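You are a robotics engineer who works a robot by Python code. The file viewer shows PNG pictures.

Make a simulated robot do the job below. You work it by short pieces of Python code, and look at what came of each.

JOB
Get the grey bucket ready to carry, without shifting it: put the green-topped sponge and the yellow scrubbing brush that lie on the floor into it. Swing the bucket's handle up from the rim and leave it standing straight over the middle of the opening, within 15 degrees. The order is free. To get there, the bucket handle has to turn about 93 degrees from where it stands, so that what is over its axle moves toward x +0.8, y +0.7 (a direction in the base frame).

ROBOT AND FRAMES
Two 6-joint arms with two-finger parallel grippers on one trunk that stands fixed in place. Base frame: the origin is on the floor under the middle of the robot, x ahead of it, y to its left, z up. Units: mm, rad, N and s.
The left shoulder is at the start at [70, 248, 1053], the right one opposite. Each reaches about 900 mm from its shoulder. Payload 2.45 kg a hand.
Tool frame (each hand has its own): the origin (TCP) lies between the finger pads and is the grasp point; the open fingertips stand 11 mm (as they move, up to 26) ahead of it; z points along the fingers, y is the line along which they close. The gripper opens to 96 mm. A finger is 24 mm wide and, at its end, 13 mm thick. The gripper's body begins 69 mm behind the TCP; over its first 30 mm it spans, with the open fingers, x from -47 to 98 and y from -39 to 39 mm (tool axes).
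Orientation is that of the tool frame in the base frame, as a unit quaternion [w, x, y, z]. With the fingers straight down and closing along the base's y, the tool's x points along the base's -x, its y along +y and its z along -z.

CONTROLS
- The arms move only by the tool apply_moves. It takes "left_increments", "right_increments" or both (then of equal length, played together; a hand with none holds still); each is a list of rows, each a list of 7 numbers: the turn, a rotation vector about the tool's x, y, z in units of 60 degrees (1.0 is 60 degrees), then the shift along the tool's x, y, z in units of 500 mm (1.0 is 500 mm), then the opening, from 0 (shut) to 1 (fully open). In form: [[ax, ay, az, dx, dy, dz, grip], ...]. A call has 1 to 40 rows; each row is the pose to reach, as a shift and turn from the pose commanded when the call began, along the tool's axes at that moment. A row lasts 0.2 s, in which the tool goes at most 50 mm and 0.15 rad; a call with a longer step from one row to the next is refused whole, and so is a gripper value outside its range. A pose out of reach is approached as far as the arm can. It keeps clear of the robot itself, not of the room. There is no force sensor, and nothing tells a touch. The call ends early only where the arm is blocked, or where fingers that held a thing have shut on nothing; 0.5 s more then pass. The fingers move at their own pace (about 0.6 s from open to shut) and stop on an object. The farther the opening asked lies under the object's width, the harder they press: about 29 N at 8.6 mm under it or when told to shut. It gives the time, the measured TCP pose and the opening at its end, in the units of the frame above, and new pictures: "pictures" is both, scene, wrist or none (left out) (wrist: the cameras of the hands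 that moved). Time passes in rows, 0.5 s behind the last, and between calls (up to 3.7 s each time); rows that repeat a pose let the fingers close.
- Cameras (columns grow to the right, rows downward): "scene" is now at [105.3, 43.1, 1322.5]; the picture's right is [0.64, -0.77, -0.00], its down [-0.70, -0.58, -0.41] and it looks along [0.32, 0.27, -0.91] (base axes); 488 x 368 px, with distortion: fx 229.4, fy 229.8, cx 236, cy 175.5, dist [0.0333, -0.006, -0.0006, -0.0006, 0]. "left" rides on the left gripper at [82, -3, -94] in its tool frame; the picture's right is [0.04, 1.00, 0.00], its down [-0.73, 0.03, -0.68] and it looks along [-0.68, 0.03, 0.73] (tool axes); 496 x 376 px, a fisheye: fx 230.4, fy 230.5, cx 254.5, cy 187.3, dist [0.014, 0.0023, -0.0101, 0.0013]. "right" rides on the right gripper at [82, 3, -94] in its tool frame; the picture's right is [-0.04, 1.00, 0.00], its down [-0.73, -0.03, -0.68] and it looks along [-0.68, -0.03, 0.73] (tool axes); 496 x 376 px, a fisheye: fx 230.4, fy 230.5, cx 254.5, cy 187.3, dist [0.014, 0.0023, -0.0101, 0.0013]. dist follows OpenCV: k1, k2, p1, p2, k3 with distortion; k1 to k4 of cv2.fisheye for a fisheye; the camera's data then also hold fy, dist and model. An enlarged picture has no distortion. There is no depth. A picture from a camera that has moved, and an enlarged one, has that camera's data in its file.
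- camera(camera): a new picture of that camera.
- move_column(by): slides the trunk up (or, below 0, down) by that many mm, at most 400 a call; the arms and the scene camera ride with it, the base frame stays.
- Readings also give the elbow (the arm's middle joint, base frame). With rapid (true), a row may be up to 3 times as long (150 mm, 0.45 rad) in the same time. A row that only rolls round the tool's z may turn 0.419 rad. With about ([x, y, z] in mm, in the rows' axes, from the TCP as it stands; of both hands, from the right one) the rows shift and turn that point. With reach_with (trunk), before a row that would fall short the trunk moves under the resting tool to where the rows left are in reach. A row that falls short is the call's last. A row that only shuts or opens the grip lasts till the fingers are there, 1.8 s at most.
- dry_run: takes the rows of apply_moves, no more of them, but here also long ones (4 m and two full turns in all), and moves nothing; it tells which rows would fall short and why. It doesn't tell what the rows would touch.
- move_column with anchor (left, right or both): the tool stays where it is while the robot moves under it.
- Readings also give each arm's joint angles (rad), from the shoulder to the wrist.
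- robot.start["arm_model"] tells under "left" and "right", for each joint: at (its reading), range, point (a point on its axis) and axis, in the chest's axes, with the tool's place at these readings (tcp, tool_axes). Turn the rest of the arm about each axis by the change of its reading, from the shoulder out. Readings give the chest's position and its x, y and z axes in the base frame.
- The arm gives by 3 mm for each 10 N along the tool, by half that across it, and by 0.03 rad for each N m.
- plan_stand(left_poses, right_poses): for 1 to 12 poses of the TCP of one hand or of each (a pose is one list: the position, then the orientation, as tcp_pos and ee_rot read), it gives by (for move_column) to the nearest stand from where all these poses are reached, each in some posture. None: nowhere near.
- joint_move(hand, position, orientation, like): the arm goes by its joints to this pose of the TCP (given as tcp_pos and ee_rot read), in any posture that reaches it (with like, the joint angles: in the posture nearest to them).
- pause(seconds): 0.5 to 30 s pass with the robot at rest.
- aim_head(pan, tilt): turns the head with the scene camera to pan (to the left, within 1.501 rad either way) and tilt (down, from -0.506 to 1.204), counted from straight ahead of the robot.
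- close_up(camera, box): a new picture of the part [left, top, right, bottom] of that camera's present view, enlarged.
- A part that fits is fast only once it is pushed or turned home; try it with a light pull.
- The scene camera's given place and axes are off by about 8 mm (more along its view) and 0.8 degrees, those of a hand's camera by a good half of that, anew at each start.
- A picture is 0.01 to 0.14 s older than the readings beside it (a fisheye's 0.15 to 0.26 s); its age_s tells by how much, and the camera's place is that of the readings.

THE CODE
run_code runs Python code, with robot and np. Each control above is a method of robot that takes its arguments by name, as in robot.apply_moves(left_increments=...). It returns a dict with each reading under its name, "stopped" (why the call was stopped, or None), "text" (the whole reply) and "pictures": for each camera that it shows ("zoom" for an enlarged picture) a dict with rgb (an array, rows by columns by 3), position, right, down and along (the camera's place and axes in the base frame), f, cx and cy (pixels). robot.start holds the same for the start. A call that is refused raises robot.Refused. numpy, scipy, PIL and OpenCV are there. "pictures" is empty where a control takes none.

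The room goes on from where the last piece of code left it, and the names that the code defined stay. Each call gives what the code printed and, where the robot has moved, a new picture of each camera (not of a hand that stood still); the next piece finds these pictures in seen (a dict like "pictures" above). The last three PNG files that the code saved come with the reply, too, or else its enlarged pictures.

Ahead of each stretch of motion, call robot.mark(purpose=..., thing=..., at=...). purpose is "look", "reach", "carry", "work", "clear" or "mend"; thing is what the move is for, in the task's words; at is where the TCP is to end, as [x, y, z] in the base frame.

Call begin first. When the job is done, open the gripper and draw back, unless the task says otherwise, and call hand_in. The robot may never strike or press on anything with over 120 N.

Request:
begin()

```text
The code runs in /workdir/runs/start0.
time_s: 0.0
left_tcp_pos: [404.0, 451.4, 590.1]
left_ee_rot: [-0.002, 0.0, 1.0, -0.001]
left_gripper_width: 95.9
left_joint angles: [1.862, 0.693, 0.0, 1.861, -1.913, -0.194, 1.246]
left_elbow: [356.2, 488.7, 1106.1]
right_tcp_pos: [680.0, -248.2, 670.2]
right_ee_rot: [0.0, 0.0, 1.0, -0.001]
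right_gripper_width: 96.2
right_joint angles: [1.752, 0.0, 0.0, 1.025, 0.0, -0.726, 0.0]
right_elbow: [442.7, -248.9, 1091.3]
trunk travel left (down, up): [-537.0, 303.0]
chest position: [2.8, 1.1, 1052.5]
chest axes: [[1.0, 0.0, -0.0044], [0.0, 1.0, -0.0011], [0.0044, 0.0011, 1.0]]
head pan, tilt: [0.698, 1.138]
at 0 s; pictures: scene, right, left
```

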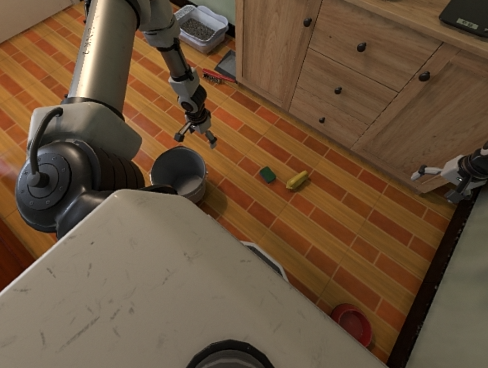

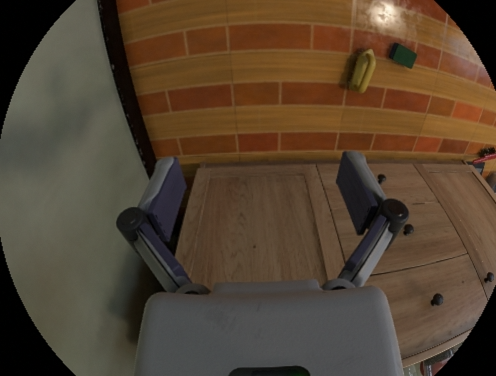

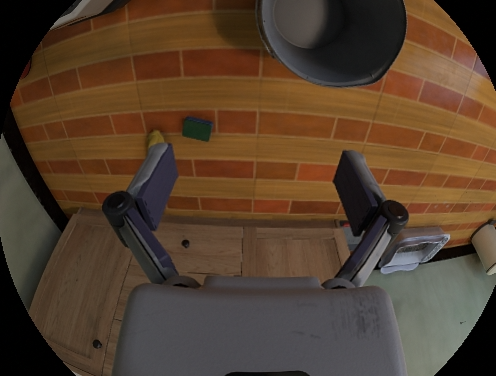

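```python
import json
from PIL import Image
s=robot.start
for k,v in s.items():
    if k!='pictures': print(k, v)
for k,p in s['pictures'].items():
    print(k,{a:(b if a!='rgb' else b.shape) for a,b in p.items()})
z1=robot.close_up(camera='scene',box=[130,130,230,215])
z2=robot.close_up(camera='scene',box=[245,150,325,210])
z3=robot.close_up(camera='left',box=[240,0,420,110])
for z in (z1,z2,z3):
    print({a:(b if a!='rgb' else b.shape) for a,b in z['pictures']['zoom'].items()})
```

```text
stopped None
text time_s: 0.0
left_tcp_pos: [404.0, 451.4, 590.1]
left_ee_rot: [-0.002, 0.0, 1.0, -0.001]
left_gripper_width: 95.9
left_joint angles: [1.862, 0.693, 0.0, 1.861, -1.913, -0.194, 1.246]
left_elbow: [356.2, 488.7, 1106.1]
right_tcp_pos: [680.0, -248.2, 670.2]
right_ee_rot: [0.0, 0.0, 1.0, -0.001]
right_gripper_width: 96.2
right_joint angles: [1.752, 0.0, 0.0, 1.025, 0.0, -0.726, 0.0]
right_elbow: [442.7, -248.9, 1091.3]
trunk travel left (down, up): [-537.0, 303.0]
chest position: [2.8, 1.1, 1052.5]
chest axes: [[1.0, 0.0, -0.0044], [0.0, 1.0, -0.0011], [0.0044, 0.0011, 1.0]]
head pan, tilt: [0.698, 1.138]
time_s 0.0
left_tcp_pos [404.0, 451.4, 590.1]
left_ee_rot [-0.002, 0.0, 1.0, -0.001]
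left_gripper_width 95.9
left_joint angles [1.862, 0.693, 0.0, 1.861, -1.913, -0.194, 1.246]
left_elbow [356.2, 488.7, 1106.1]
right_tcp_pos [680.0, -248.2, 670.2]
right_ee_rot [0.0, 0.0, 1.0, -0.001]
right_gripper_width 96.2
right_joint angles [1.752, 0.0, 0.0, 1.025, 0.0, -0.726, 0.0]
right_elbow [442.7, -248.9, 1091.3]
trunk travel left (down, up) [-537.0, 303.0]
chest position [2.8, 1.1, 1052.5]
chest axes [[1.0, 0.0, -0.0044], [0.0, 1.0, -0.0011], [0.0044, 0.0011, 1.0]]
head pan, tilt [0.698, 1.138]
arm_model {'left': {'at': [1.86192, 0.69307, 0.0, 1.86052, -1.91218, -0.19356, 1.24547], 'range': [[-1.15192, 2.96706], [-0.40143, 2.56563], [0.0, 0.0], [0.03491, 2.51327], [-2.86234, 2.86234], [-2.00713, 2.00713], [-3.00197, 3.00197]], 'point': [[65.4, 174.7, 0.7], [65.4, 247.0, 0.8], [148.3, 319.0, 26.2], [350.9, 487.1, 55.6], [382.2, 488.0, -43.9], [396.8, 449.6, -251.5], [397.2, 449.7, -306.5]], 'axis': [[0.0, -1.0, -0.0011], [-0.2912, -0.0011, 0.9567], [0.0, 0.0, 0.0], [-0.6113, 0.7694, -0.1852], [-0.0689, 0.1814, 0.981], [-0.9475, -0.3195, -0.0075], [-0.0076, -0.0009, 1.0]], 'slides': [False, False, False, False, False, False, False], 'tcp': [398.4, 449.8, -458.1], 'tool_axes': [[-1.0, 0.0001, -0.0076], [0.0001, 1.0, 0.0009], [0.0076, 0.0009, -1.0]]}, 'right': {'at': [1.75301, 0.00017, 0.0, 1.02364, 0.00017, -0.72606, -0.00035], 'range': [[-1.15192, 2.96706], [-0.40143, 2.56563], [0.0, 0.0], [0.03491, 2.51327], [-2.86234, 2.86234], [-2.00713, 2.00713], [-3.00197, 3.00197]], 'point': [[65.4, -177.1, 0.3], [65.4, -249.4, 0.3], [176.1, -249.5, 21.2], [440.4, -249.6, 39.5], [530.1, -249.5, -13.7], [671.8, -249.4, -170.9], [672.2, -249.3, -225.9]], 'axis': [[0.0, -1.0, -0.0011], [0.1855, 0.0011, -0.9827], [0.0, 0.0, 0.0], [0.0002, 1.0, 0.0012], [0.6696, 0.0007, -0.7427],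 [-0.0003, -1.0, -0.0012], [0.0076, 0.0012, -1.0]], 'slides': [False, False, False, False, False, False, False], 'tcp': [673.4, -249.1, -377.5], 'tool_axes': [[-1.0, 0.0, -0.0076], [0.0, 1.0, 0.0012], [0.0076, 0.0012, -1.0]]}}
scene {'position': array([ 105.3,   43.1, 1322.5]), 'right': array([ 0.6425, -0.7663, -0.002 ]), 'down': array([-0.6977, -0.584 , -0.415 ]), 'along': array([ 0.3169,  0.268 , -0.9098]), 'f': 229.4, 'cx': 236.0, 'cy': 175.5, 'fy': 229.8, 'dist': array([ 0.0333, -0.006 , -0.0006, -0.0006,  0.    ]), 'model': 'radial', 'age_s': 0.112, 'rgb': (368, 488, 3)}
right {'position': array([ 597.4, -243.7,  763.6]), 'right': array([ 4.080e-02,  9.992e-01, -4.000e-04]), 'down': array([ 0.7344, -0.0297,  0.678 ]), 'along': array([ 0.6775, -0.0279, -0.735 ]), 'f': 230.4, 'cx': 254.5, 'cy': 187.3, 'fy': 230.5, 'dist': array([ 0.014 ,  0.0023, -0.0101,  0.0013]), 'model': 'fisheye', 'age_s': 0.209, 'rgb': (376, 496, 3)}
left {'position': array([321.6, 447.4, 685.5]), 'right': array([-0.0406,  0.9992, -0.0015]), 'down': array([0.7343, 0.0308, 0.6781]), 'along': array([ 0.6776,  0.0264, -0.7349]), 'f': 230.4, 'cx': 254.5, 'cy': 187.3, 'fy': 230.5, 'dist': array([ 0.014 ,  0.0023, -0.0101,  0.0013]), 'model': 'fisheye', 'age_s': 0.187, 'rgb': (376, 496, 3)}
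{'position': array([ 105.3,   43.1, 1322.5]), 'right': array([ 0.6425, -0.7663, -0.002 ]), 'down': array([-0.6977, -0.584 , -0.415 ]), 'along': array([ 0.3169,  0.268 , -0.9098]), 'f': 1007.8, 'cx': 488.1, 'cy': 199.1, 'age_s': 0.112, 'rgb': (372, 488, 3)}
{'position': array([ 105.3,   43.1, 1322.5]), 'right': array([ 0.6425, -0.7663, -0.002 ]), 'down': array([-0.6977, -0.584 , -0.415 ]), 'along': array([ 0.3169,  0.268 , -0.9098]), 'f': 1406.2, 'cx': -55.4, 'cy': 158.5, 'age_s': 0.112, 'rgb': (372, 488, 3)}
{'position': array([321.6, 447.4, 685.5]), 'right': array([-0.0406,  0.9992, -0.0015]), 'down': array([0.7343, 0.0308, 0.6781]), 'along': array([ 0.6776,  0.0264, -0.7349]), 'f': 377.1, 'cx': 30.4, 'cy': 576.8, 'age_s': 0.187, 'rgb': (496, 496, 3)}
at 0 s; pictures: 002_zoom.png, 003_zoom.png, 004_zoom.png
```

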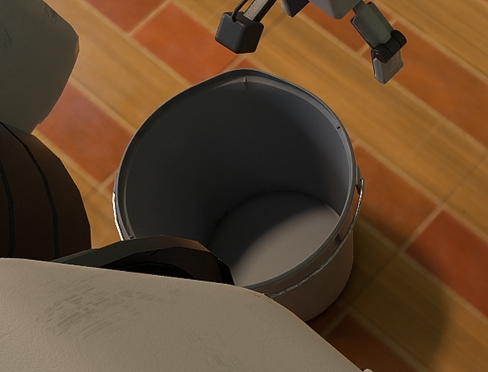

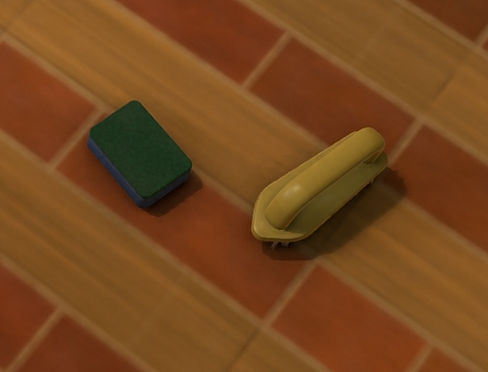

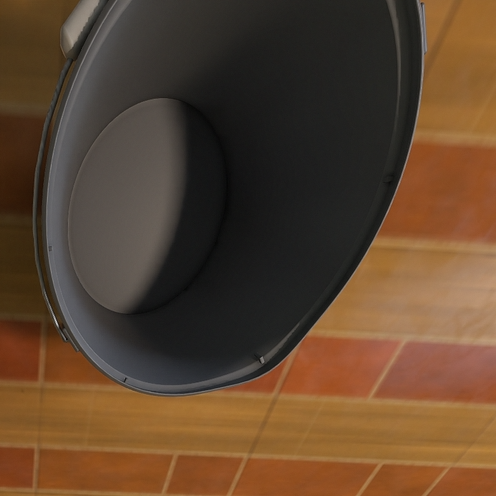

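```python
import cv2
def save(p,name,sc=2):
    im=Image.fromarray(p['rgb'] if isinstance(p,dict) else p)
    im=im.resize((int(im.width*sc),int(im.height*sc)),Image.LANCZOS); im.save(name)
z4=robot.close_up(camera='left',box=[245,0,305,70])
z5=robot.close_up(camera='left',box=[135,105,225,165])
z6=robot.close_up(camera='right',box=[335,30,430,105])
save(z4['pictures']['zoom'],'a.png',1.6);save(z5['pictures']['zoom'],'b.png',1.6);save(z6['pictures']['zoom'],'c.png',1.6)
for z in (z4,z5,z6):
    print({a:(b if a!='rgb' else b.shape) for a,b in z['pictures']['zoom'].items()})
```

```text
{'position': array([321.6, 447.4, 685.5]), 'right': array([-0.0406,  0.9992, -0.0015]), 'down': array([0.7343, 0.0308, 0.6781]), 'along': array([ 0.6776,  0.0264, -0.7349]), 'f': 971.7, 'cx': 133.8, 'cy': 1036.3, 'age_s': 0.187, 'rgb': (496, 496, 3)}
{'position': array([321.6, 447.4, 685.5]), 'right': array([-0.0406,  0.9992, -0.0015]), 'down': array([0.7343, 0.0308, 0.6781]), 'along': array([ 0.6776,  0.0264, -0.7349]), 'f': 1062.4, 'cx': 632.9, 'cy': 517.8, 'age_s': 0.187, 'rgb': (496, 496, 3)}
{'position': array([ 597.4, -243.7,  763.6]), 'right': array([ 4.080e-02,  9.992e-01, -4.000e-04]), 'down': array([ 0.7344, -0.0297,  0.678 ]), 'along': array([ 0.6775, -0.0279, -0.735 ]), 'f': 605.0, 'cx': -230.3, 'cy': 690.6, 'age_s': 0.209, 'rgb': (496, 496, 3)}
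at 0 s; pictures: a.png, b.png, c.png
```

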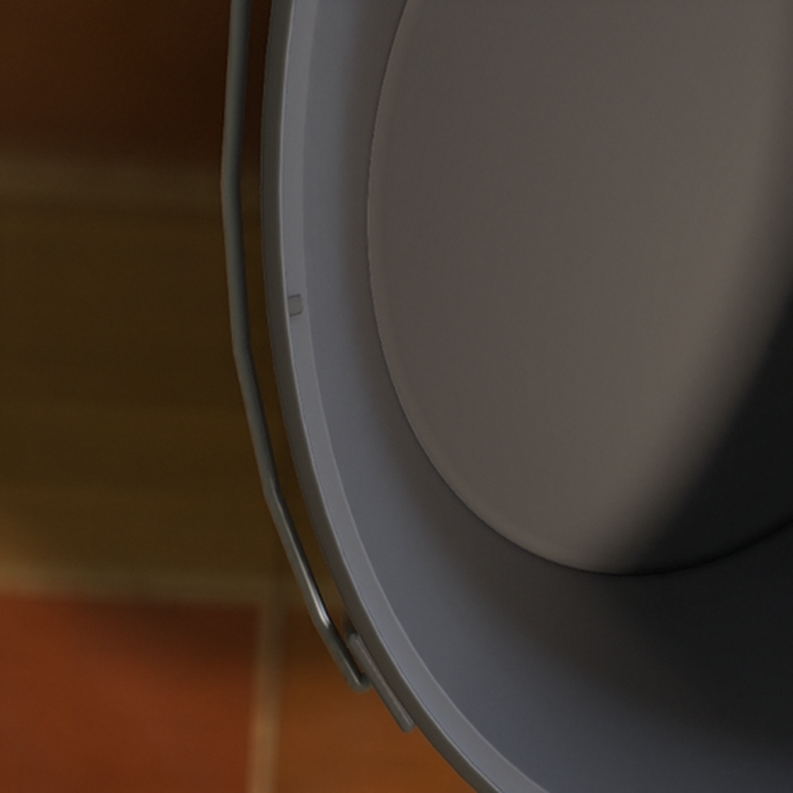

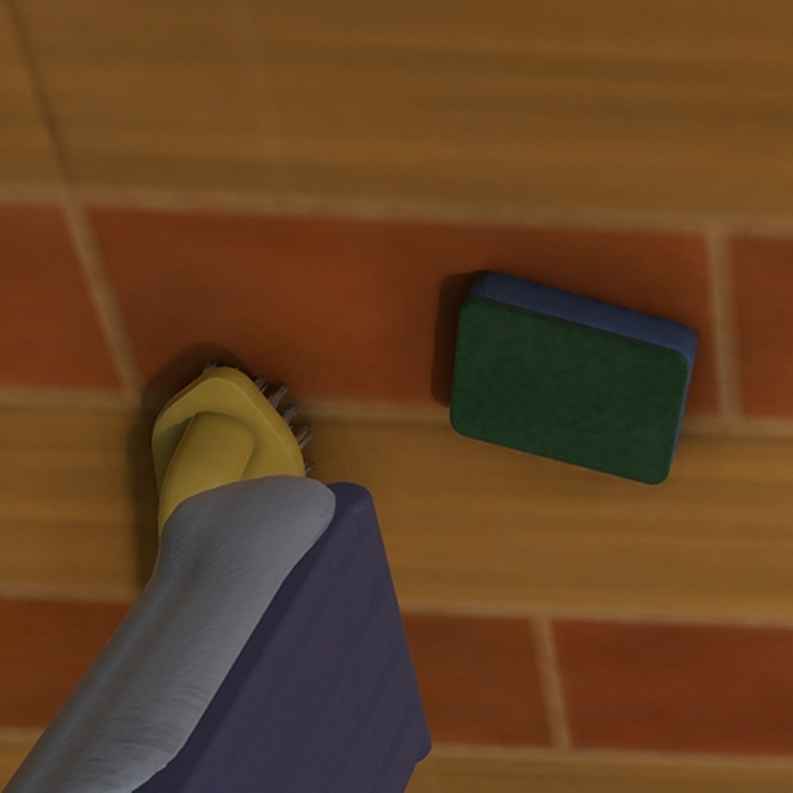

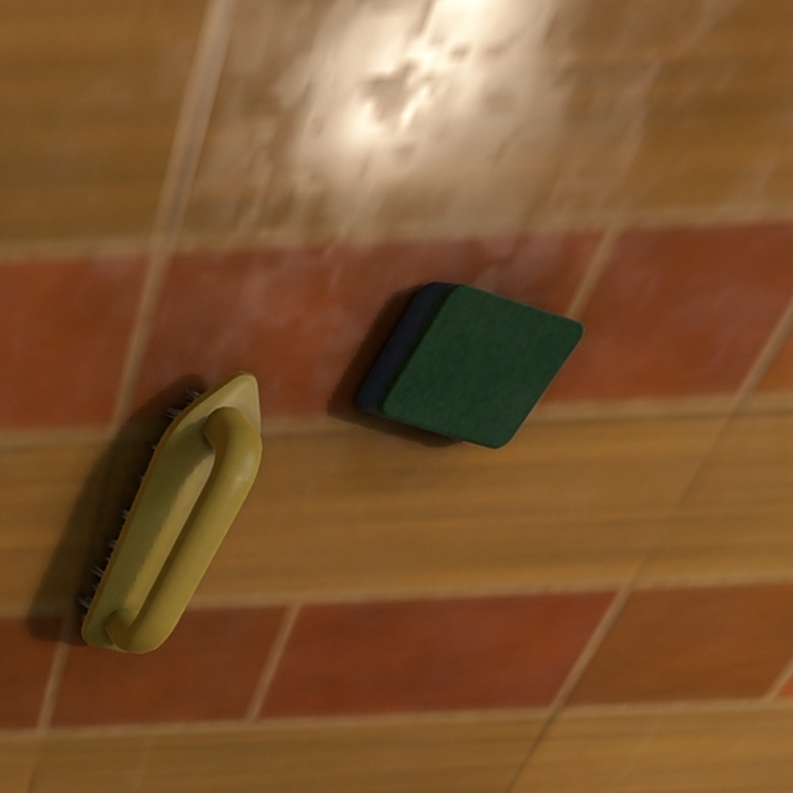

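```python
from scipy.spatial.transform import Rotation as Rot
from scipy.optimize import least_squares
np.set_printoptions(precision=3,suppress=True,linewidth=150)
def ray(p,u,v):
    x=(u-p['cx'])/p['f']; y=(v-p['cy'])/p.get('fy',p['f'])
    if p.get('dist') is not None:
        K=np.array([[p['f'],0,p['cx']],[0,p.get('fy',p['f']),p['cy']],[0,0,1.]])
        pt=np.array([[[u,v]]],float)
        if p['model']=='fisheye': x,y=cv2.fisheye.undistortPoints(pt,K,np.array(p['dist'],float))[0,0]
        else: x,y=cv2.undistortPoints(pt,K,np.array(p['dist'],float))[0,0]
    d=x*np.array(p['right'])+y*np.array(p['down'])+np.array(p['along'])
    return np.array(p['position'],float),d/np.linalg.norm(d)
def proj(p,P):
    P=np.atleast_2d(P)-p['position']
    c=np.stack([P@p['right'],P@p['down'],P@p['along']],1)
    K=np.array([[p['f'],0,p['cx']],[0,p.get('fy',p['f']),p['cy']],[0,0,1.]])
    if p.get('dist') is not None:
        if p['model']=='fisheye': return cv2.fisheye.projectPoints(c[None],np.zeros(3),np.zeros(3),K,np.array(p['dist'],float))[0][0]
        return cv2.projectPoints(c,np.zeros(3),np.zeros(3),K,np.array(p['dist'],float))[0][:,0]
    return (c/c[:,2:])@K.T[:,:2]
def onz(p,u,v,z):
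    o,d=ray(p,u,v); return o+d*(z-o[2])/d[2]
def tri(rs):
    A=np.zeros((3,3));b=np.zeros(3)
    for o,d in rs:
        M=np.eye(3)-np.outer(d,d);A+=M;b+=M@o
    P=np.linalg.solve(A,b)
    return P,np.array([np.linalg.norm(np.cross(P-o,d)) for o,d in rs])
Z=lambda z:z['pictures']['zoom']
def un(uv,sc): return ((uv[0]+.5)/sc-.5,(uv[1]+.5)/sc-.5)
S=[(145,202),(86,131),(134,98),(195,164)]
L=[(462,297),(690,353),(668,488),(448,430)]
R=[(455,283),(587,322),(502,451),(378,413)]
for a,b,c in zip(S,L,R):
    print(tri([ray(Z(z2),*a),ray(Z(z5),*un(b,1.6)),ray(Z(z6),*un(c,1.6))]), tri([ray(Z(z5),*un(b,1.6)),ray(Z(z6),*un(c,1.6))]))
    print('   ',onz(Z(z2),*a,30),onz(Z(z5),*un(b,1.6),30),onz(Z(z6),*un(c,1.6),30))
print('floor pts')
for a,b,c in [((105,108),(729,424),(566,414)),((52,166),(716,230),(616,224)),((265,322),(66,195),(160,246))]:
    print(onz(Z(z2),*a,0),onz(Z(z5),*un(b,1.6),0),onz(Z(z6),*un(c,1.6),0))
print('brush tip',tri([ray(Z(z2),253,236),ray(Z(z5),*un((222,368),1.6)),ray(Z(z6),*un((249,373),1.6))]))
print('brush handle front',tri([ray(Z(z2),278,212),ray(Z(z6),*un((245,440),1.6))]))
print('brush handle rear',tri([ray(Z(z2),368,138),ray(Z(z6),*un((150,630),1.6))]))
```

```text
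(array([646.41 , 235.921,  25.093]), array([5.439, 4.159, 2.311])) (array([645.694, 233.205,  23.774]), array([1.746, 1.746]))
    [647.104 240.181  30.   ] [640.876 234.737  30.   ] [646.837 230.186  30.   ]
(array([669.539, 327.567,  22.503]), array([8.254, 5.103, 3.569])) (array([667.909, 323.967,  20.475]), array([1.105, 1.105]))
    [671.594 333.112  30.   ] [661.815 325.399  30.   ] [667.971 317.412  30.   ]
(array([733.008, 312.44 ,  23.822]), array([7.299, 4.266, 3.444])) (array([732.147, 308.58 ,  22.805]), array([0.477, 0.477]))
    [733.222 318.217  30.   ] [727.177 309.953  30.   ] [731.264 303.545  30.   ]
(array([708.345, 220.189,  27.954]), array([7.839, 5.609, 2.995])) (array([706.747, 216.843,  25.787]), array([1.941, 1.941]))
    [712.837 226.336  30.   ] [702.236 217.836  30.   ] [707.874 215.377  30.   ]
floor pts
[718.801 340.9     0.   ] [711.366 334.308  -0.   ] [717.887 355.882   0.   ]
[630.507 342.288   0.   ] [621.593 335.441   0.   ] [625.846 329.311   0.   ]
[632.599  78.281   0.   ] [617.804  71.123  -0.   ] [624.734  66.792   0.   ]
brush tip (array([682.819, 130.949,  28.776]), array([6.951, 6.169, 3.073]))
brush handle front (array([716.676, 131.545,  43.188]), array([0.186, 0.186]))
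brush handle rear (array([826.192, 104.221,  59.366]), array([5.963, 5.963]))
at 0 s; pictures: none, as the robot has not moved
```

```python
z7=robot.close_up(camera='scene',box=[146,140,212,206])
z8=robot.close_up(camera='left',box=[245,0,290,22])
save(Z(z7),'a.png',2);save(Z(z3),'b.png',2);save(Z(z8),'c.png',1.6)
for z in (z7,z8):
    print({a:(b if a!='rgb' else b.shape) for a,b in z['pictures']['zoom'].items()})
```

```text
{'position': array([ 105.3,   43.1, 1322.5]), 'right': array([ 0.642, -0.766, -0.002]), 'down': array([-0.698, -0.584, -0.415]), 'along': array([ 0.317,  0.268, -0.91 ]), 'f': 1297.7, 'cx': 564.9, 'cy': 200.2, 'age_s': 0.112, 'rgb': (372, 488, 3)}
{'position': array([321.6, 447.4, 685.5]), 'right': array([-0.041,  0.999, -0.002]), 'down': array([0.734, 0.031, 0.678]), 'along': array([ 0.678,  0.026, -0.735]), 'f': 1850.3, 'cx': 111.9, 'cy': 2023.6, 'age_s': 0.187, 'rgb': (496, 496, 3)}
at 0 s; pictures: a.png, b.png, c.png
```

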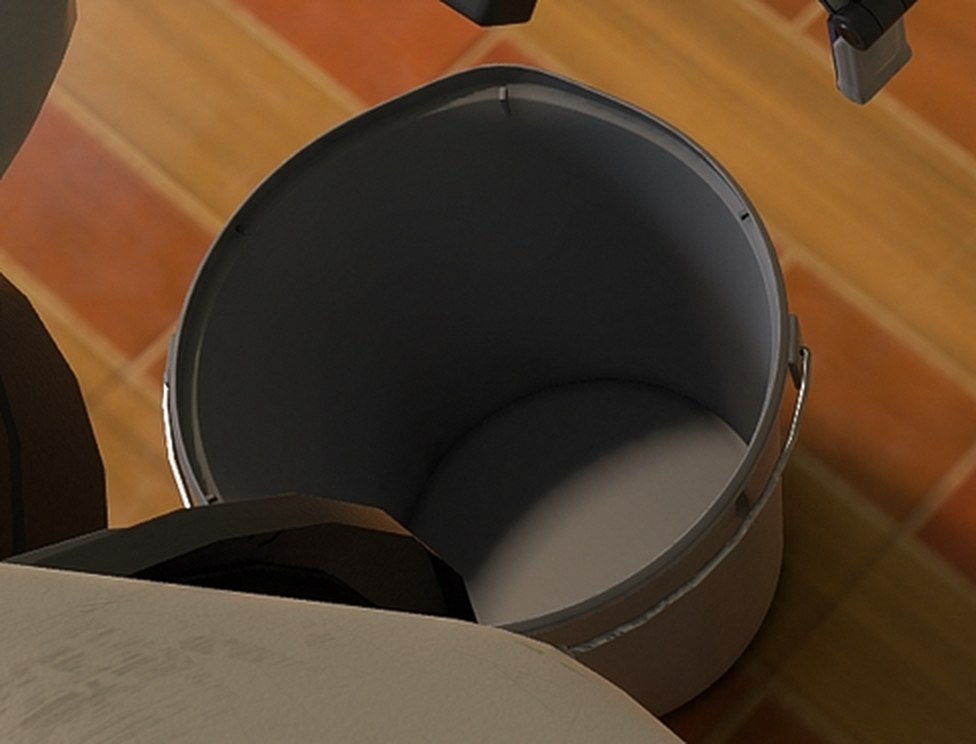

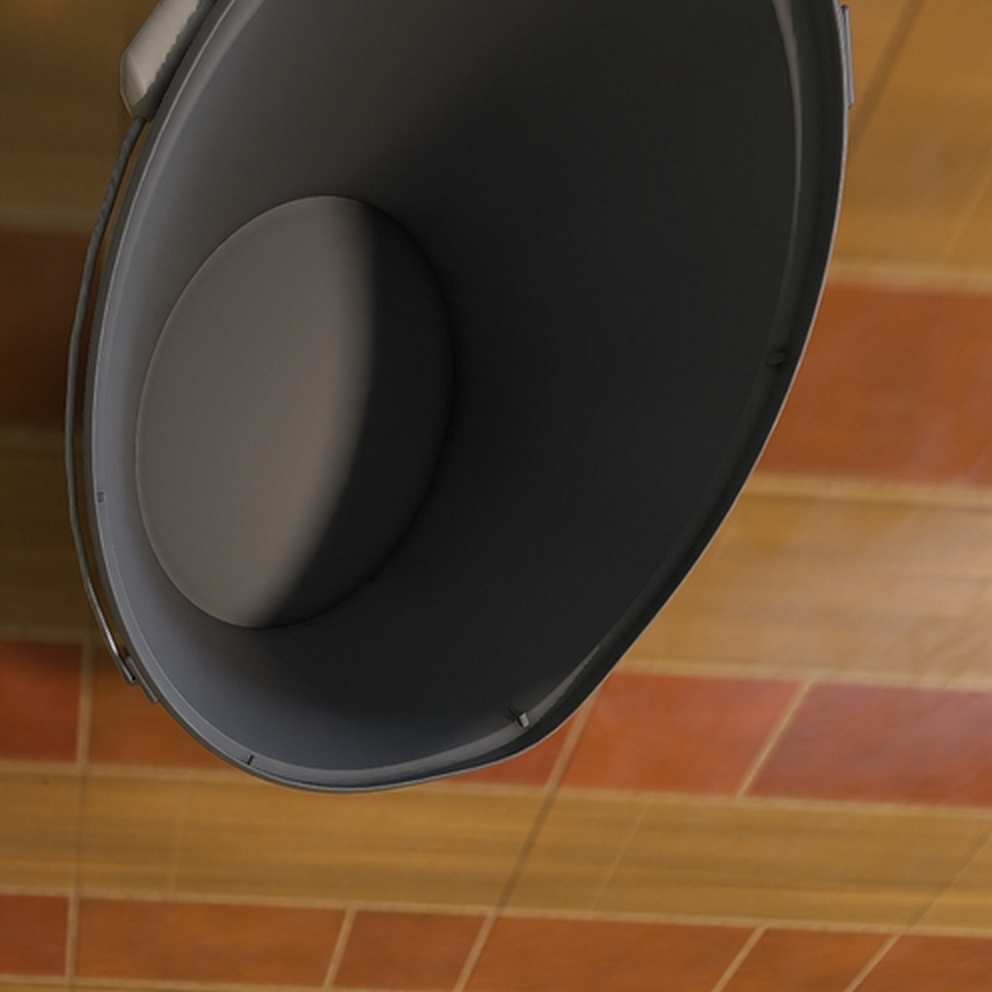

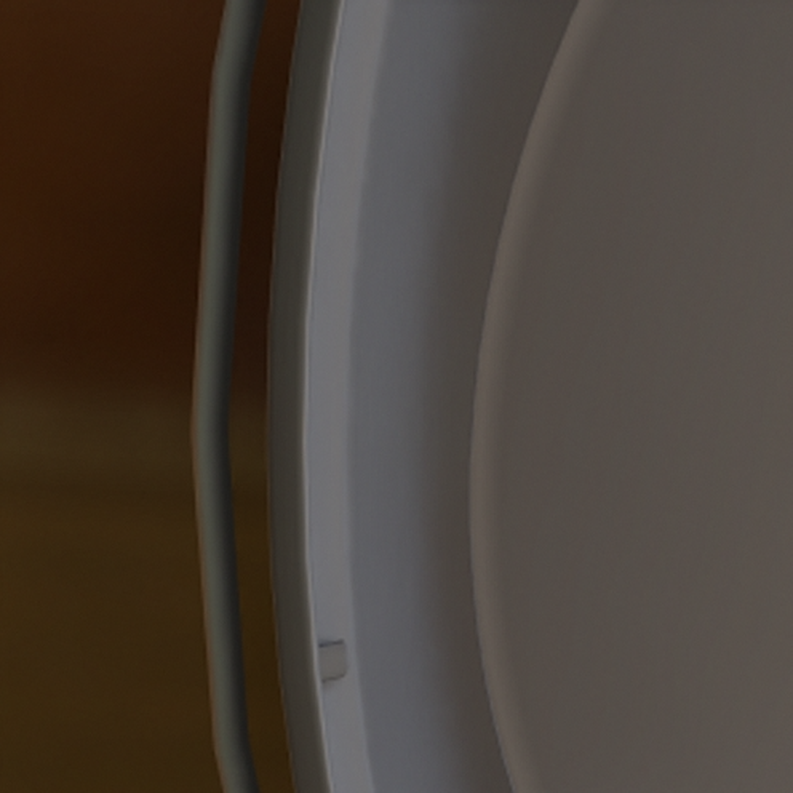

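```python
ps=[(178,330),(205,257),(250,197),(310,143),(700,143),(755,210),(783,280),(788,350),(773,430),(735,505),(680,565),(600,615),(540,636),(170,400),(185,470)]
pl=[(92,450),(97,330),(120,220),(160,105),(215,5),(100,560),(125,645),(190,738),(260,780),(350,793),(700,555),(770,430),(820,290),(845,150),(840,20)]
def circ(P):
    A=np.c_[2*P[:,0],2*P[:,1],np.ones(len(P))];b=(P[:,:2]**2).sum(1)
    x=np.linalg.lstsq(A,b,rcond=None)[0];r=np.sqrt(x[2]+x[0]**2+x[1]**2)
    return x[:2],round(r,1),np.std(np.linalg.norm(P[:,:2]-x[:2],axis=1)).round(2)
for h in (200,220,240,260,280):
    print(h,circ(np.array([onz(Z(z7),*un(p,2),h) for p in ps])),circ(np.array([onz(Z(z3),*un(p,2),h) for p in pl])))
for n,a,b in [('spout nub',(503,93),(523,720)),('nub2',(744,215),(249,760)),('nub3',(240,230),(778,357)),('hinge',(806,349),(131,680)),('nub4',(744,505),(100,497))]:
    print(n,tri([ray(Z(z7),*un(a,2)),ray(Z(z3),*un(b,2))]))
pb=[(137,450),(160,340),(220,245),(320,196),(400,235),(452,350),(430,490),(350,595),(260,627),(180,590)]
print('bottom',circ(np.array([onz(Z(z3),*un(p,2),5) for p in pb])))
z9=robot.close_up(camera='left',box=[190,0,430,30])
save(Z(z9),'a.png',2)
print({a:(b if a!='rgb' else b.shape) for a,b in Z(z9).items()})
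```

```text
200 (array([316.548, 629.154]), np.float64(148.9), np.float64(1.33)) (array([305.565, 616.442]), np.float64(158.8), np.float64(1.06))
220 (array([312.785, 618.712]), np.float64(146.3), np.float64(1.31)) (array([306.225, 609.479]), np.float64(152.3), np.float64(1.01))
240 (array([309.021, 608.27 ]), np.float64(143.6), np.float64(1.28)) (array([306.886, 602.515]), np.float64(145.7), np.float64(0.97))
260 (array([305.257, 597.828]), np.float64(141.0), np.float64(1.26)) (array([307.546, 595.551]), np.float64(139.2), np.float64(0.93))
280 (array([301.493, 587.386]), np.float64(138.3), np.float64(1.24)) (array([308.207, 588.588]), np.float64(132.7), np.float64(0.88))
spout nub (array([403.318, 674.451, 278.478]), array([2.988, 2.988]))
nub2 (array([425.197, 542.356, 286.219]), array([0.392, 0.392]))
nub3 (array([279.658, 738.182, 241.77 ]), array([2.254, 2.254]))
hinge (array([398.598, 483.182, 266.232]), array([0.374, 0.374]))
nub4 (array([333.333, 465.037, 232.214]), array([0.554, 0.554]))
bottom (array([308.09 , 596.174]), np.float64(100.7), np.float64(0.97))
{'position': array([321.6, 447.4, 685.5]), 'right': array([-0.041,  0.999, -0.002]), 'down': array([0.734, 0.031, 0.678]), 'along': array([ 0.678,  0.026, -0.735]), 'f': 284.2, 'cx': 105.9, 'cy': 573.1, 'age_s': 0.187, 'rgb': (496, 496, 3)}
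at 0 s; pictures: a.png
```

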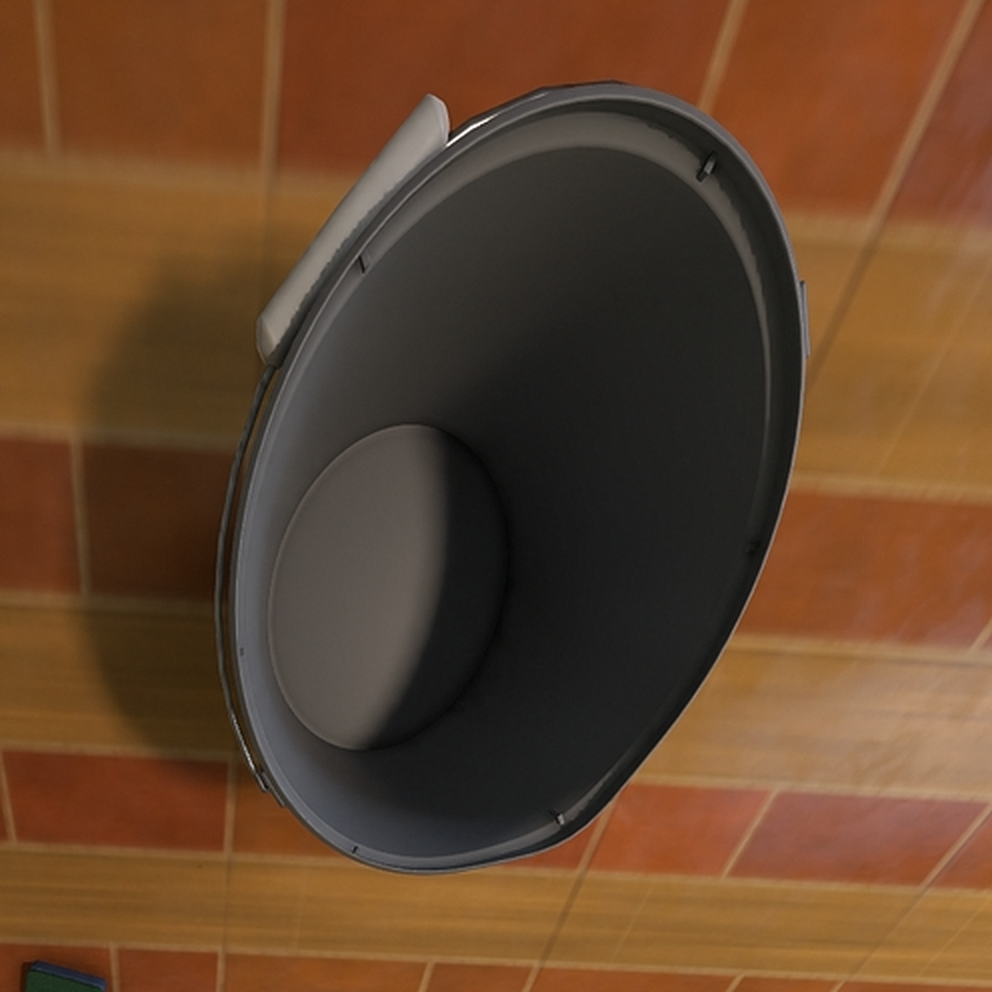

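```python
C=np.array([307.7,596.0])
for h in (225,235,245,255):
    g1=onz(Z(z9),*un((272,365),2),h);g2=onz(Z(z9),*un((447,143),2),h)
    o1=onz(Z(z9),*un((257,322),2),h);o2=onz(Z(z9),*un((428,94),2),h);om=onz(Z(z9),*un((335,212),2),h)
    hg=onz(Z(z4),*un((362,683),1.6),h); hs=onz(Z(z7),*un((806,349),2),h)
    e1=onz(Z(z9),*un((806,320),2),h)
    f=lambda P:(P[:2].round(1),round(np.linalg.norm(P[:2]-C),1),round(np.degrees(np.arctan2(*(P[:2]-C)[::-1])),1))
    print(h);
    for n,P in dict(g1=g1,g2=g2,o1=o1,o2=o2,om=om,hg=hg,hs=hs,e1=e1).items(): print('   ',n,f(P))
def Rtool(yaw,tilt=0):
    # fingers down, turned by yaw about base z; tilt about tool y
    return Rot.from_euler('z',yaw,degrees=True)*Rot.from_quat([0,1,0,0])*Rot.from_euler('y',tilt,degrees=True)
def q(R):
    x,y,z,w=R.as_quat();return [float(w),float(x),float(y),float(z)]
def pose(p,R): return [float(a) for a in p]+q(R)
print(robot.plan_stand(left_poses=[pose([688,272,20],Rtool(76))])['text'])
print(robot.plan_stand(left_poses=[pose([688,272,20],Rtool(-104))])['text'])
print(robot.plan_stand(left_poses=[pose([765,117,45],Rtool(-11))])['text'])
print(robot.plan_stand(right_poses=[pose([765,117,45],Rtool(-11))])['text'])
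print(robot.plan_stand(left_poses=[pose([765,117,45],Rtool(-11)),pose([688,272,20],Rtool(76)),pose([308,596,120],Rtool(40)),pose([308,596,350],Rtool(40))])['text'])
```

```text
225
    g1 (array([228.7, 472. ]), np.float64(147.1), np.float64(-122.5))
    g2 (array([170.1, 539. ]), np.float64(148.9), np.float64(-157.5))
    o1 (array([216.8, 463.6]), np.float64(160.6), np.float64(-124.4))
    o2 (array([160.2, 528. ]), np.float64(162.4), np.float64(-155.2))
    om (array([187.5, 495. ]), np.float64(156.9), np.float64(-140.0))
    hg (array([406.2, 487.9]), np.float64(146.2), np.float64(-47.7))
    hs (array([410.4, 500.3]), np.float64(140.4), np.float64(-43.0))
    e1 (array([205.9, 721.5]), np.float64(161.6), np.float64(129.1))
235
    g1 (array([230.7, 471.4]), np.float64(146.4), np.float64(-121.7))
    g2 (array([173.4, 537. ]), np.float64(146.7), np.float64(-156.3))
    o1 (array([219.1, 463.2]), np.float64(159.6), np.float64(-123.7))
    o2 (array([163.7, 526.3]), np.float64(160.0), np.float64(-154.1))
    om (array([190.4, 494. ]), np.float64(155.4), np.float64(-139.0))
    hg (array([404.3, 487. ]), np.float64(145.7), np.float64(-48.5))
    hs (array([407.7, 496.1]), np.float64(141.3), np.float64(-45.0))
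    e1 (array([208.4, 715.5]), np.float64(155.4), np.float64(129.7))
245
    g1 (array([232.7, 470.9]), np.float64(145.8), np.float64(-120.9))
    g2 (array([176.7, 535. ]), np.float64(144.5), np.float64(-155.0))
    o1 (array([221.4, 462.9]), np.float64(158.7), np.float64(-122.9))
    o2 (array([167.2, 524.5]), np.float64(157.6), np.float64(-153.0))
    om (array([193.4, 493. ]), np.float64(153.9), np.float64(-138.0))
    hg (array([402.5, 486.1]), np.float64(145.1), np.float64(-49.2))
    hs (array([404.9, 491.9]), np.float64(142.4), np.float64(-47.0))
    e1 (array([210.9, 709.6]), np.float64(149.2), np.float64(130.4))
255
    g1 (array([234.7, 470.4]), np.float64(145.3), np.float64(-120.2))
    g2 (array([180. , 533.1]), np.float64(142.4), np.float64(-153.8))
    o1 (array([223.7, 462.5]), np.float64(157.7), np.float64(-122.2))
    o2 (array([170.8, 522.7]), np.float64(155.3), np.float64(-151.9))
    om (array([196.3, 491.9]), np.float64(152.5), np.float64(-137.0))
    hg (array([400.6, 485.2]), np.float64(144.6), np.float64(-50.0))
    hs (array([402.1, 487.8]), np.float64(143.6), np.float64(-48.9))
    e1 (array([213.4, 703.6]), np.float64(143.1), np.float64(131.2))
by: None
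by: None
by: None
by: None
by: None
at 0 s; pictures: scene
```

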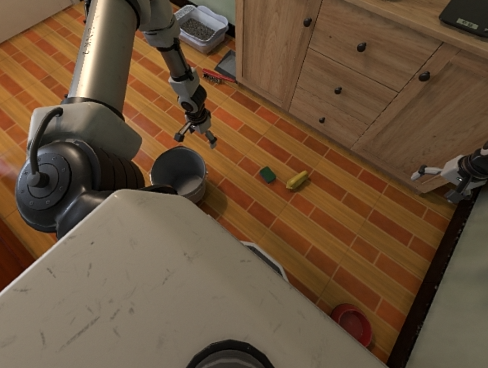

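```python
AM=s['arm_model']
def fk(qs,hand='left',allpts=False):
    m=AM[hand];R=np.eye(3);t=np.zeros(3);pts=[]
    for i in range(7):
        p=np.array(m['point'][i]);pts.append(R@p+t)
        ax=np.array(m['axis'][i])
        if np.linalg.norm(ax)<.5: continue
        Ri=Rot.from_rotvec(ax/np.linalg.norm(ax)*(qs[i]-m['at'][i])).as_matrix()
        t=t+R@(p-Ri@p);R=R@Ri
    P=R@np.array(m['tcp'])+t;RR=R@np.array(m['tool_axes']).T
    return (P,RR,np.array(pts)) if allpts else (P,RR)
CA=np.array(s['chest axes']).T
def ik(P,R,H,q0,hand='left'):
    m=AM[hand];idx=[0,1,3,4,5,6];rg=np.array(m['range'])[idx]
    cp=np.array([2.8,1.1,H])
    def full(x):
        a=np.zeros(7);a[idx]=x;return a
    def res(x):
        p,r=fk(full(x),hand)
        return np.r_[(CA@p+cp-P),300*Rot.from_matrix(R.as_matrix().T@CA@r).as_rotvec()]
    x0=np.clip(np.array(q0)[idx],rg[:,0]+1e-3,rg[:,1]-1e-3)
    r=least_squares(res,x0,bounds=(rg[:,0],rg[:,1]))
    a=full(r.x);pts=fk(a,hand,True)[2]@CA.T+cp
    return a,np.linalg.norm(r.fun),pts
def lean(R,deg,azim): # lean fingers toward azimuth
    a=np.radians(azim);return Rot.from_rotvec(np.radians(deg)*np.array([np.sin(a),-np.cos(a),0]))*R
print(lean(Rtool(0),20,0).as_matrix())
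qn=[1.5,0,0,.8,0,-.7,0]
for t in (0,4,8,12,16):
    R=lean(Rtool(76),t,0)
    print('sponge',t,ik(np.array([688,272,22]),R,520,qn)[:2],robot.plan_stand(left_poses=[pose([688,272,22],R)])['text'])
for t in (10,15,20,25,30,35):
    R=lean(Rtool(-11),t,-11)
    print('brush',t,ik(np.array([765,117,48]),R,520,qn)[:2],robot.plan_stand(left_poses=[pose([765,117,48],R)])['text'])
sc=s['pictures']['scene']
for n,uv in dict(bowl=(352,325),cab1=(240,85),cab2=(350,150),cab3=(445,202),wall=(420,290),base=(285,275),base2=(250,243),dustbrush=(212,78)).items(): print(n,onz(sc,*uv,0),onz(sc,*uv,200))
```

```text
[[-0.94   0.     0.342]
 [ 0.     1.     0.   ]
 [-0.342  0.    -0.94 ]]
sponge 0 (array([ 1.317,  0.035,  0.   ,  0.409,  0.011, -0.907,  1.285]), np.float64(1.8810875277384129e-13)) by: None
sponge 4 (array([ 1.407,  0.037,  0.   ,  0.631,  0.013, -0.706,  1.281]), np.float64(5.98026992202414e-13)) by: None
sponge 8 (array([ 1.458,  0.038,  0.   ,  0.77 ,  0.018, -0.549,  1.274]), np.float64(2.4282508827890043e-13)) by: None
sponge 12 (array([ 1.493,  0.04 ,  0.   ,  0.877,  0.029, -0.407,  1.262]), np.float64(7.32448089292473e-13)) by: None
sponge 16 (array([ 1.517,  0.041,  0.   ,  0.965,  0.05 , -0.274,  1.24 ]), np.float64(3.206028449760733e-13)) by: -500.0
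brush 10 (array([ 1.26 , -0.172,  0.   ,  0.182, -0.06 , -0.86 ,  0.   ]), np.float64(30.341104533894978)) by: None
brush 15 (array([ 1.249, -0.172,  0.   ,  0.182, -0.062, -0.783,  0.   ]), np.float64(17.758599251025117)) by: None
brush 20 (array([ 1.235, -0.17 ,  0.   ,  0.182, -0.064, -0.701,  0.   ]), np.float64(5.80158124033099)) by: None
brush 25 (array([ 1.339, -0.172,  0.   ,  0.445, -0.056, -0.462,  0.011]), np.float64(2.882952248977145e-13)) by: None
brush 30 (array([ 1.401, -0.173,  0.   ,  0.626, -0.059, -0.254,  0.024]), np.float64(2.6873310307435193e-13)) by: None
brush 35 (array([ 1.427, -0.174,  0.   ,  0.736, -0.106, -0.083,  0.076]), np.float64(1.533044466093921e-12)) by: None
bowl [ 319.091 -503.858    0.   ] [ 286.759 -421.143  200.   ]
cab1 [1169.439  898.442    0.   ] [1008.51   769.089  200.   ]
cab2 [1191.533  -26.93     0.   ] [1027.263  -16.34   200.   ]
cab3 [1224.161 -621.601    0.   ] [1054.957 -521.079  200.   ]
wall [ 676.293 -691.109    0.   ] [ 589.942 -580.075  200.   ]
base [ 291.28  -134.249    0.   ] [ 263.154 -107.429  200.   ]
base2 [299.642 107.418   0.   ] [270.252  97.691 200.   ]
dustbrush [1084.805 1111.604    0.   ] [936.676 950.016 200.   ]
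at 0 s; pictures: scene
```

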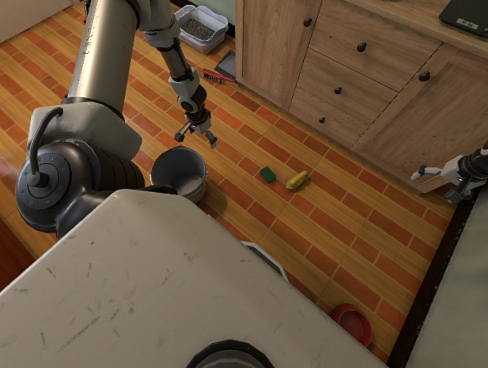

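```python
qs=np.array(s['left_joint angles'])
for H in (770,790,820):
    print('H',H)
    qq=np.array([1.4,0.04,0,.63,0,-.7,1.28])
    for P,yaw in [((688,272,H-498),76),((600,360,310),88),((500,450,325),100),((400,530,325),112),((320,580,315),125),((300,584,250),131),((297,580,150),131),((297,580,30),131)]:
        qq,e,pts=ik(np.array(P,float),Rtool(yaw),H,qq)
        print(P,qq,round(e,1),'elbow',pts[3].round(0))
z10=robot.close_up(camera='left',box=[50,0,190,60])
save(Z(z10),'a.png',1.6)
print({a:(b if a!='rgb' else b.shape) for a,b in Z(z10).items()})
save(s['pictures']['left'],'b.png',2)
```

```text
H 770
(688, 272, 272) [ 1.317  0.035  0.     0.409  0.011 -0.907  1.285] 0.0 elbow [424. 261. 646.]
(600, 360, 310) [ 1.685  0.22   0.     1.22  -0.056 -0.463  1.367] 0.0 elbow [436. 330. 781.]
(500, 450, 325) [ 1.832  0.516  0.     1.564 -0.504 -0.267  1.732] 0.0 elbow [392. 434. 825.]
(400, 530, 325) [ 1.944  0.904  0.     1.725 -1.298 -0.302  2.371] 0.0 elbow [296. 543. 826.]
(320, 580, 315) [ 2.104  1.304  0.     1.772 -1.654 -0.514  2.584] 0.0 elbow [169. 611. 794.]
(300, 584, 250) [ 1.715  1.068  0.     1.647 -1.618 -0.126  2.841] 0.0 elbow [252. 577. 766.]
(297, 580, 150) [ 1.276  0.773  0.     1.365 -1.468  0.205  3.002] 4.5 elbow [316. 511. 662.]
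(297, 580, 30) [ 0.891  0.557  0.     1.001 -1.175  0.324  3.002] 39.8 elbow [297. 447. 546.]
H 790
(688, 272, 292) [ 1.317  0.035  0.     0.409  0.011 -0.907  1.285] 0.0 elbow [424. 261. 666.]
(600, 360, 310) [ 1.631  0.214  0.     1.168 -0.028 -0.462  1.348] 0.0 elbow [437. 328. 781.]
(500, 450, 325) [ 1.774  0.498  0.     1.521 -0.403 -0.248  1.648] 0.0 elbow [398. 428. 826.]
(400, 530, 325) [ 1.865  0.86   0.     1.683 -1.217 -0.236  2.324] 0.0 elbow [312. 533. 832.]
(320, 580, 315) [ 1.953  1.188  0.     1.728 -1.593 -0.354  2.615] 0.0 elbow [210. 597. 814.]
(300, 584, 250) [ 1.611  0.995  0.     1.591 -1.519 -0.034  2.811] 0.0 elbow [274. 563. 768.]
(297, 580, 150) [ 1.204  0.731  0.     1.307 -1.415  0.241  3.002] 8.5 elbow [318. 499. 661.]
(297, 580, 30) [ 0.834  0.528  0.     0.935 -1.133  0.324  3.002] 48.0 elbow [288. 438. 549.]
H 820
(688, 272, 322) [ 1.317  0.035  0.     0.409  0.011 -0.907  1.285] 0.0 elbow [424. 261. 696.]
(600, 360, 310) [ 1.546  0.204  0.     1.077  0.011 -0.47   1.321] 0.0 elbow [435. 324. 780.]
(500, 450, 325) [ 1.685  0.471  0.     1.449 -0.229 -0.23   1.5  ] 0.0 elbow [404. 419. 828.]
(400, 530, 325) [ 1.75   0.797  0.     1.613 -0.992 -0.153  2.152] 0.0 elbow [332. 517. 837.]
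(320, 580, 315) [ 1.776  1.06   0.     1.656 -1.481 -0.18   2.609] 0.0 elbow [254. 576. 827.]
(300, 584, 250) [ 1.474  0.901  0.     1.504 -1.614  0.076  3.002] 0.9 elbow [297. 543. 767.]
(297, 580, 150) [ 1.104  0.672  0.     1.218 -1.338  0.282  3.002] 16.1 elbow [317. 482. 660.]
(297, 580, 30) [ 0.751  0.489  0.     0.836 -1.073  0.315  3.002] 61.6 elbow [272. 425. 557.]
{'position': array([321.6, 447.4, 685.5]), 'right': array([-0.041,  0.999, -0.002]), 'down': array([0.734, 0.031, 0.678]), 'along': array([ 0.678,  0.026, -0.735]), 'f': 271.8, 'cx': 582.8, 'cy': 582.8, 'age_s': 0.187, 'rgb': (496, 496, 3)}
at 0 s; pictures: a.png, b.png
```

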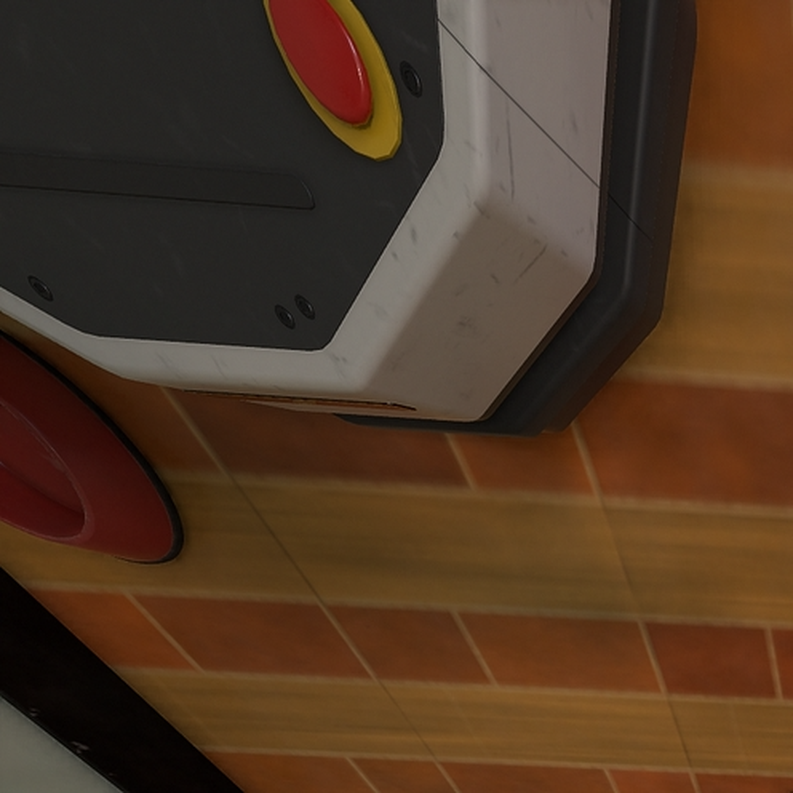

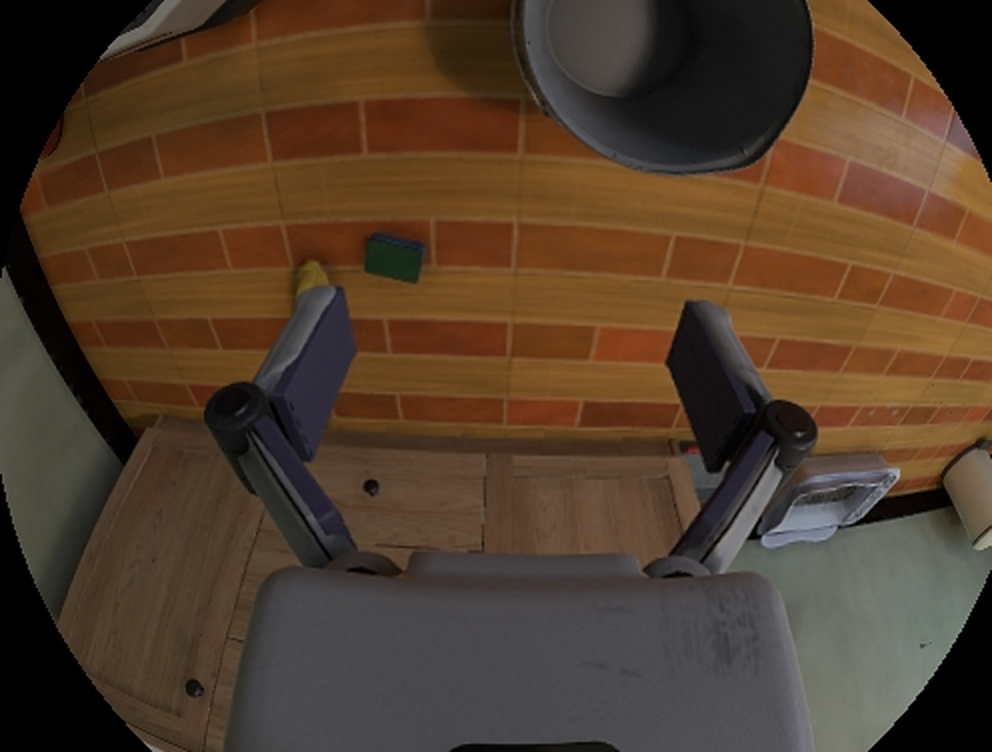

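```python
robot.mark(purpose='reach',thing='green-topped sponge',at=[688,272,22])
st=robot.move_column(by=-220)
print(st['text'])
z11=robot.close_up(camera='left',box=[190,0,430,30])
save(Z(z11),'a.png',2)
print({a:(b if a!='rgb' else b.shape) for a,b in Z(z11).items()})
```

```text
time_s: 3.2
left_tcp_pos: [403.4, 450.7, 370.2]
left_ee_rot: [-0.002, 0.0, 1.0, -0.001]
left_gripper_width: 95.9
left_joint angles: [1.862, 0.691, 0.0, 1.859, -1.894, -0.192, 1.229]
left_elbow: [355.4, 486.7, 885.7]
right_tcp_pos: [679.7, -247.4, 450.6]
right_ee_rot: [0.0, 0.0, 1.0, -0.001]
right_gripper_width: 96.2
right_joint angles: [1.751, 0.0, 0.0, 1.018, -0.002, -0.731, 0.0]
right_elbow: [444.6, -246.7, 869.5]
trunk travel left (down, up): [-317.0, 523.0]
chest position: [3.2, 1.2, 833.0]
chest axes: [[1.0, 0.0, -0.0044], [0.0, 1.0, -0.0011], [0.0044, 0.0011, 1.0]]
head pan, tilt: [0.698, 1.138]
{'position': array([322.7, 447.2, 466.9]), 'right': array([-0.04 ,  0.999,  0.   ]), 'down': array([0.735, 0.029, 0.677]), 'along': array([ 0.677,  0.027, -0.736]), 'f': 284.2, 'cx': 105.9, 'cy': 573.1, 'age_s': 0.195, 'rgb': (496, 496, 3)}
at 3 s; pictures: scene, right, left, a.png
```

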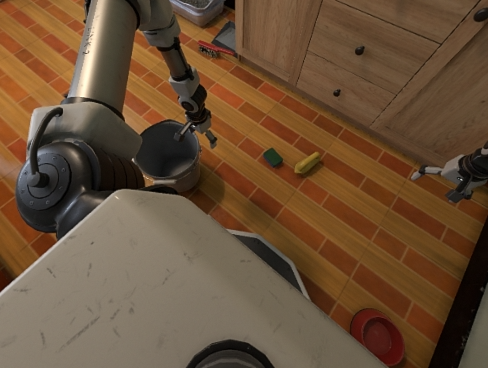

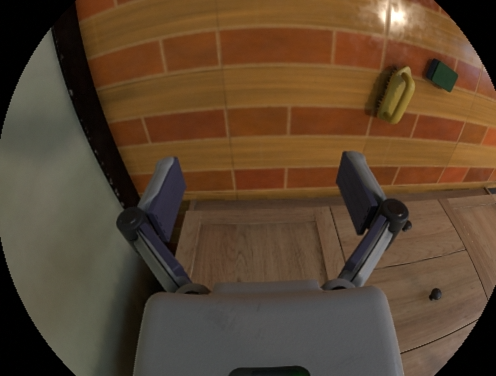

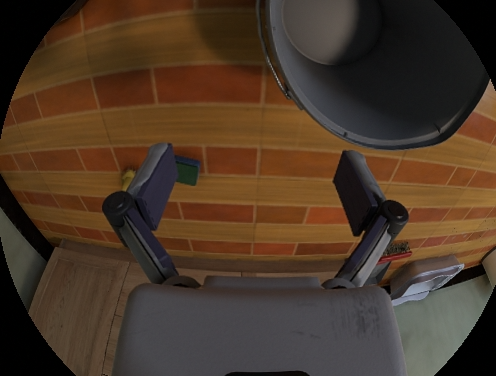

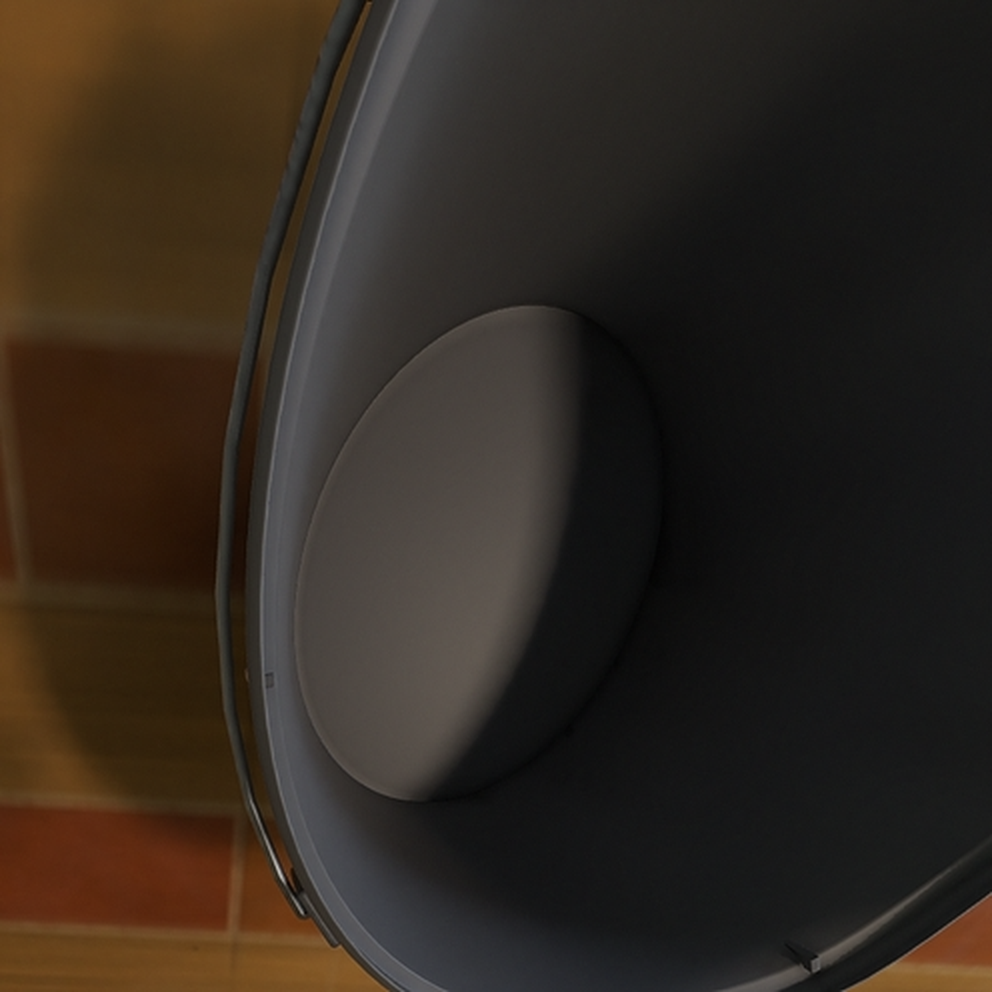

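```python
seen1=seen
z12=robot.close_up(camera='left',box=[265,65,325,125])
z13=robot.close_up(camera='left',box=[150,0,425,4])
z14=robot.close_up(camera='right',box=[370,52,465,130])
z15=robot.close_up(camera='scene',box=[255,135,330,190])
save(Z(z12),'a.png',1.6);save(Z(z13),'b.png',2);save(Z(z14),'c.png',2)
```

```text
at 3 s; pictures: a.png, b.png, c.png
```

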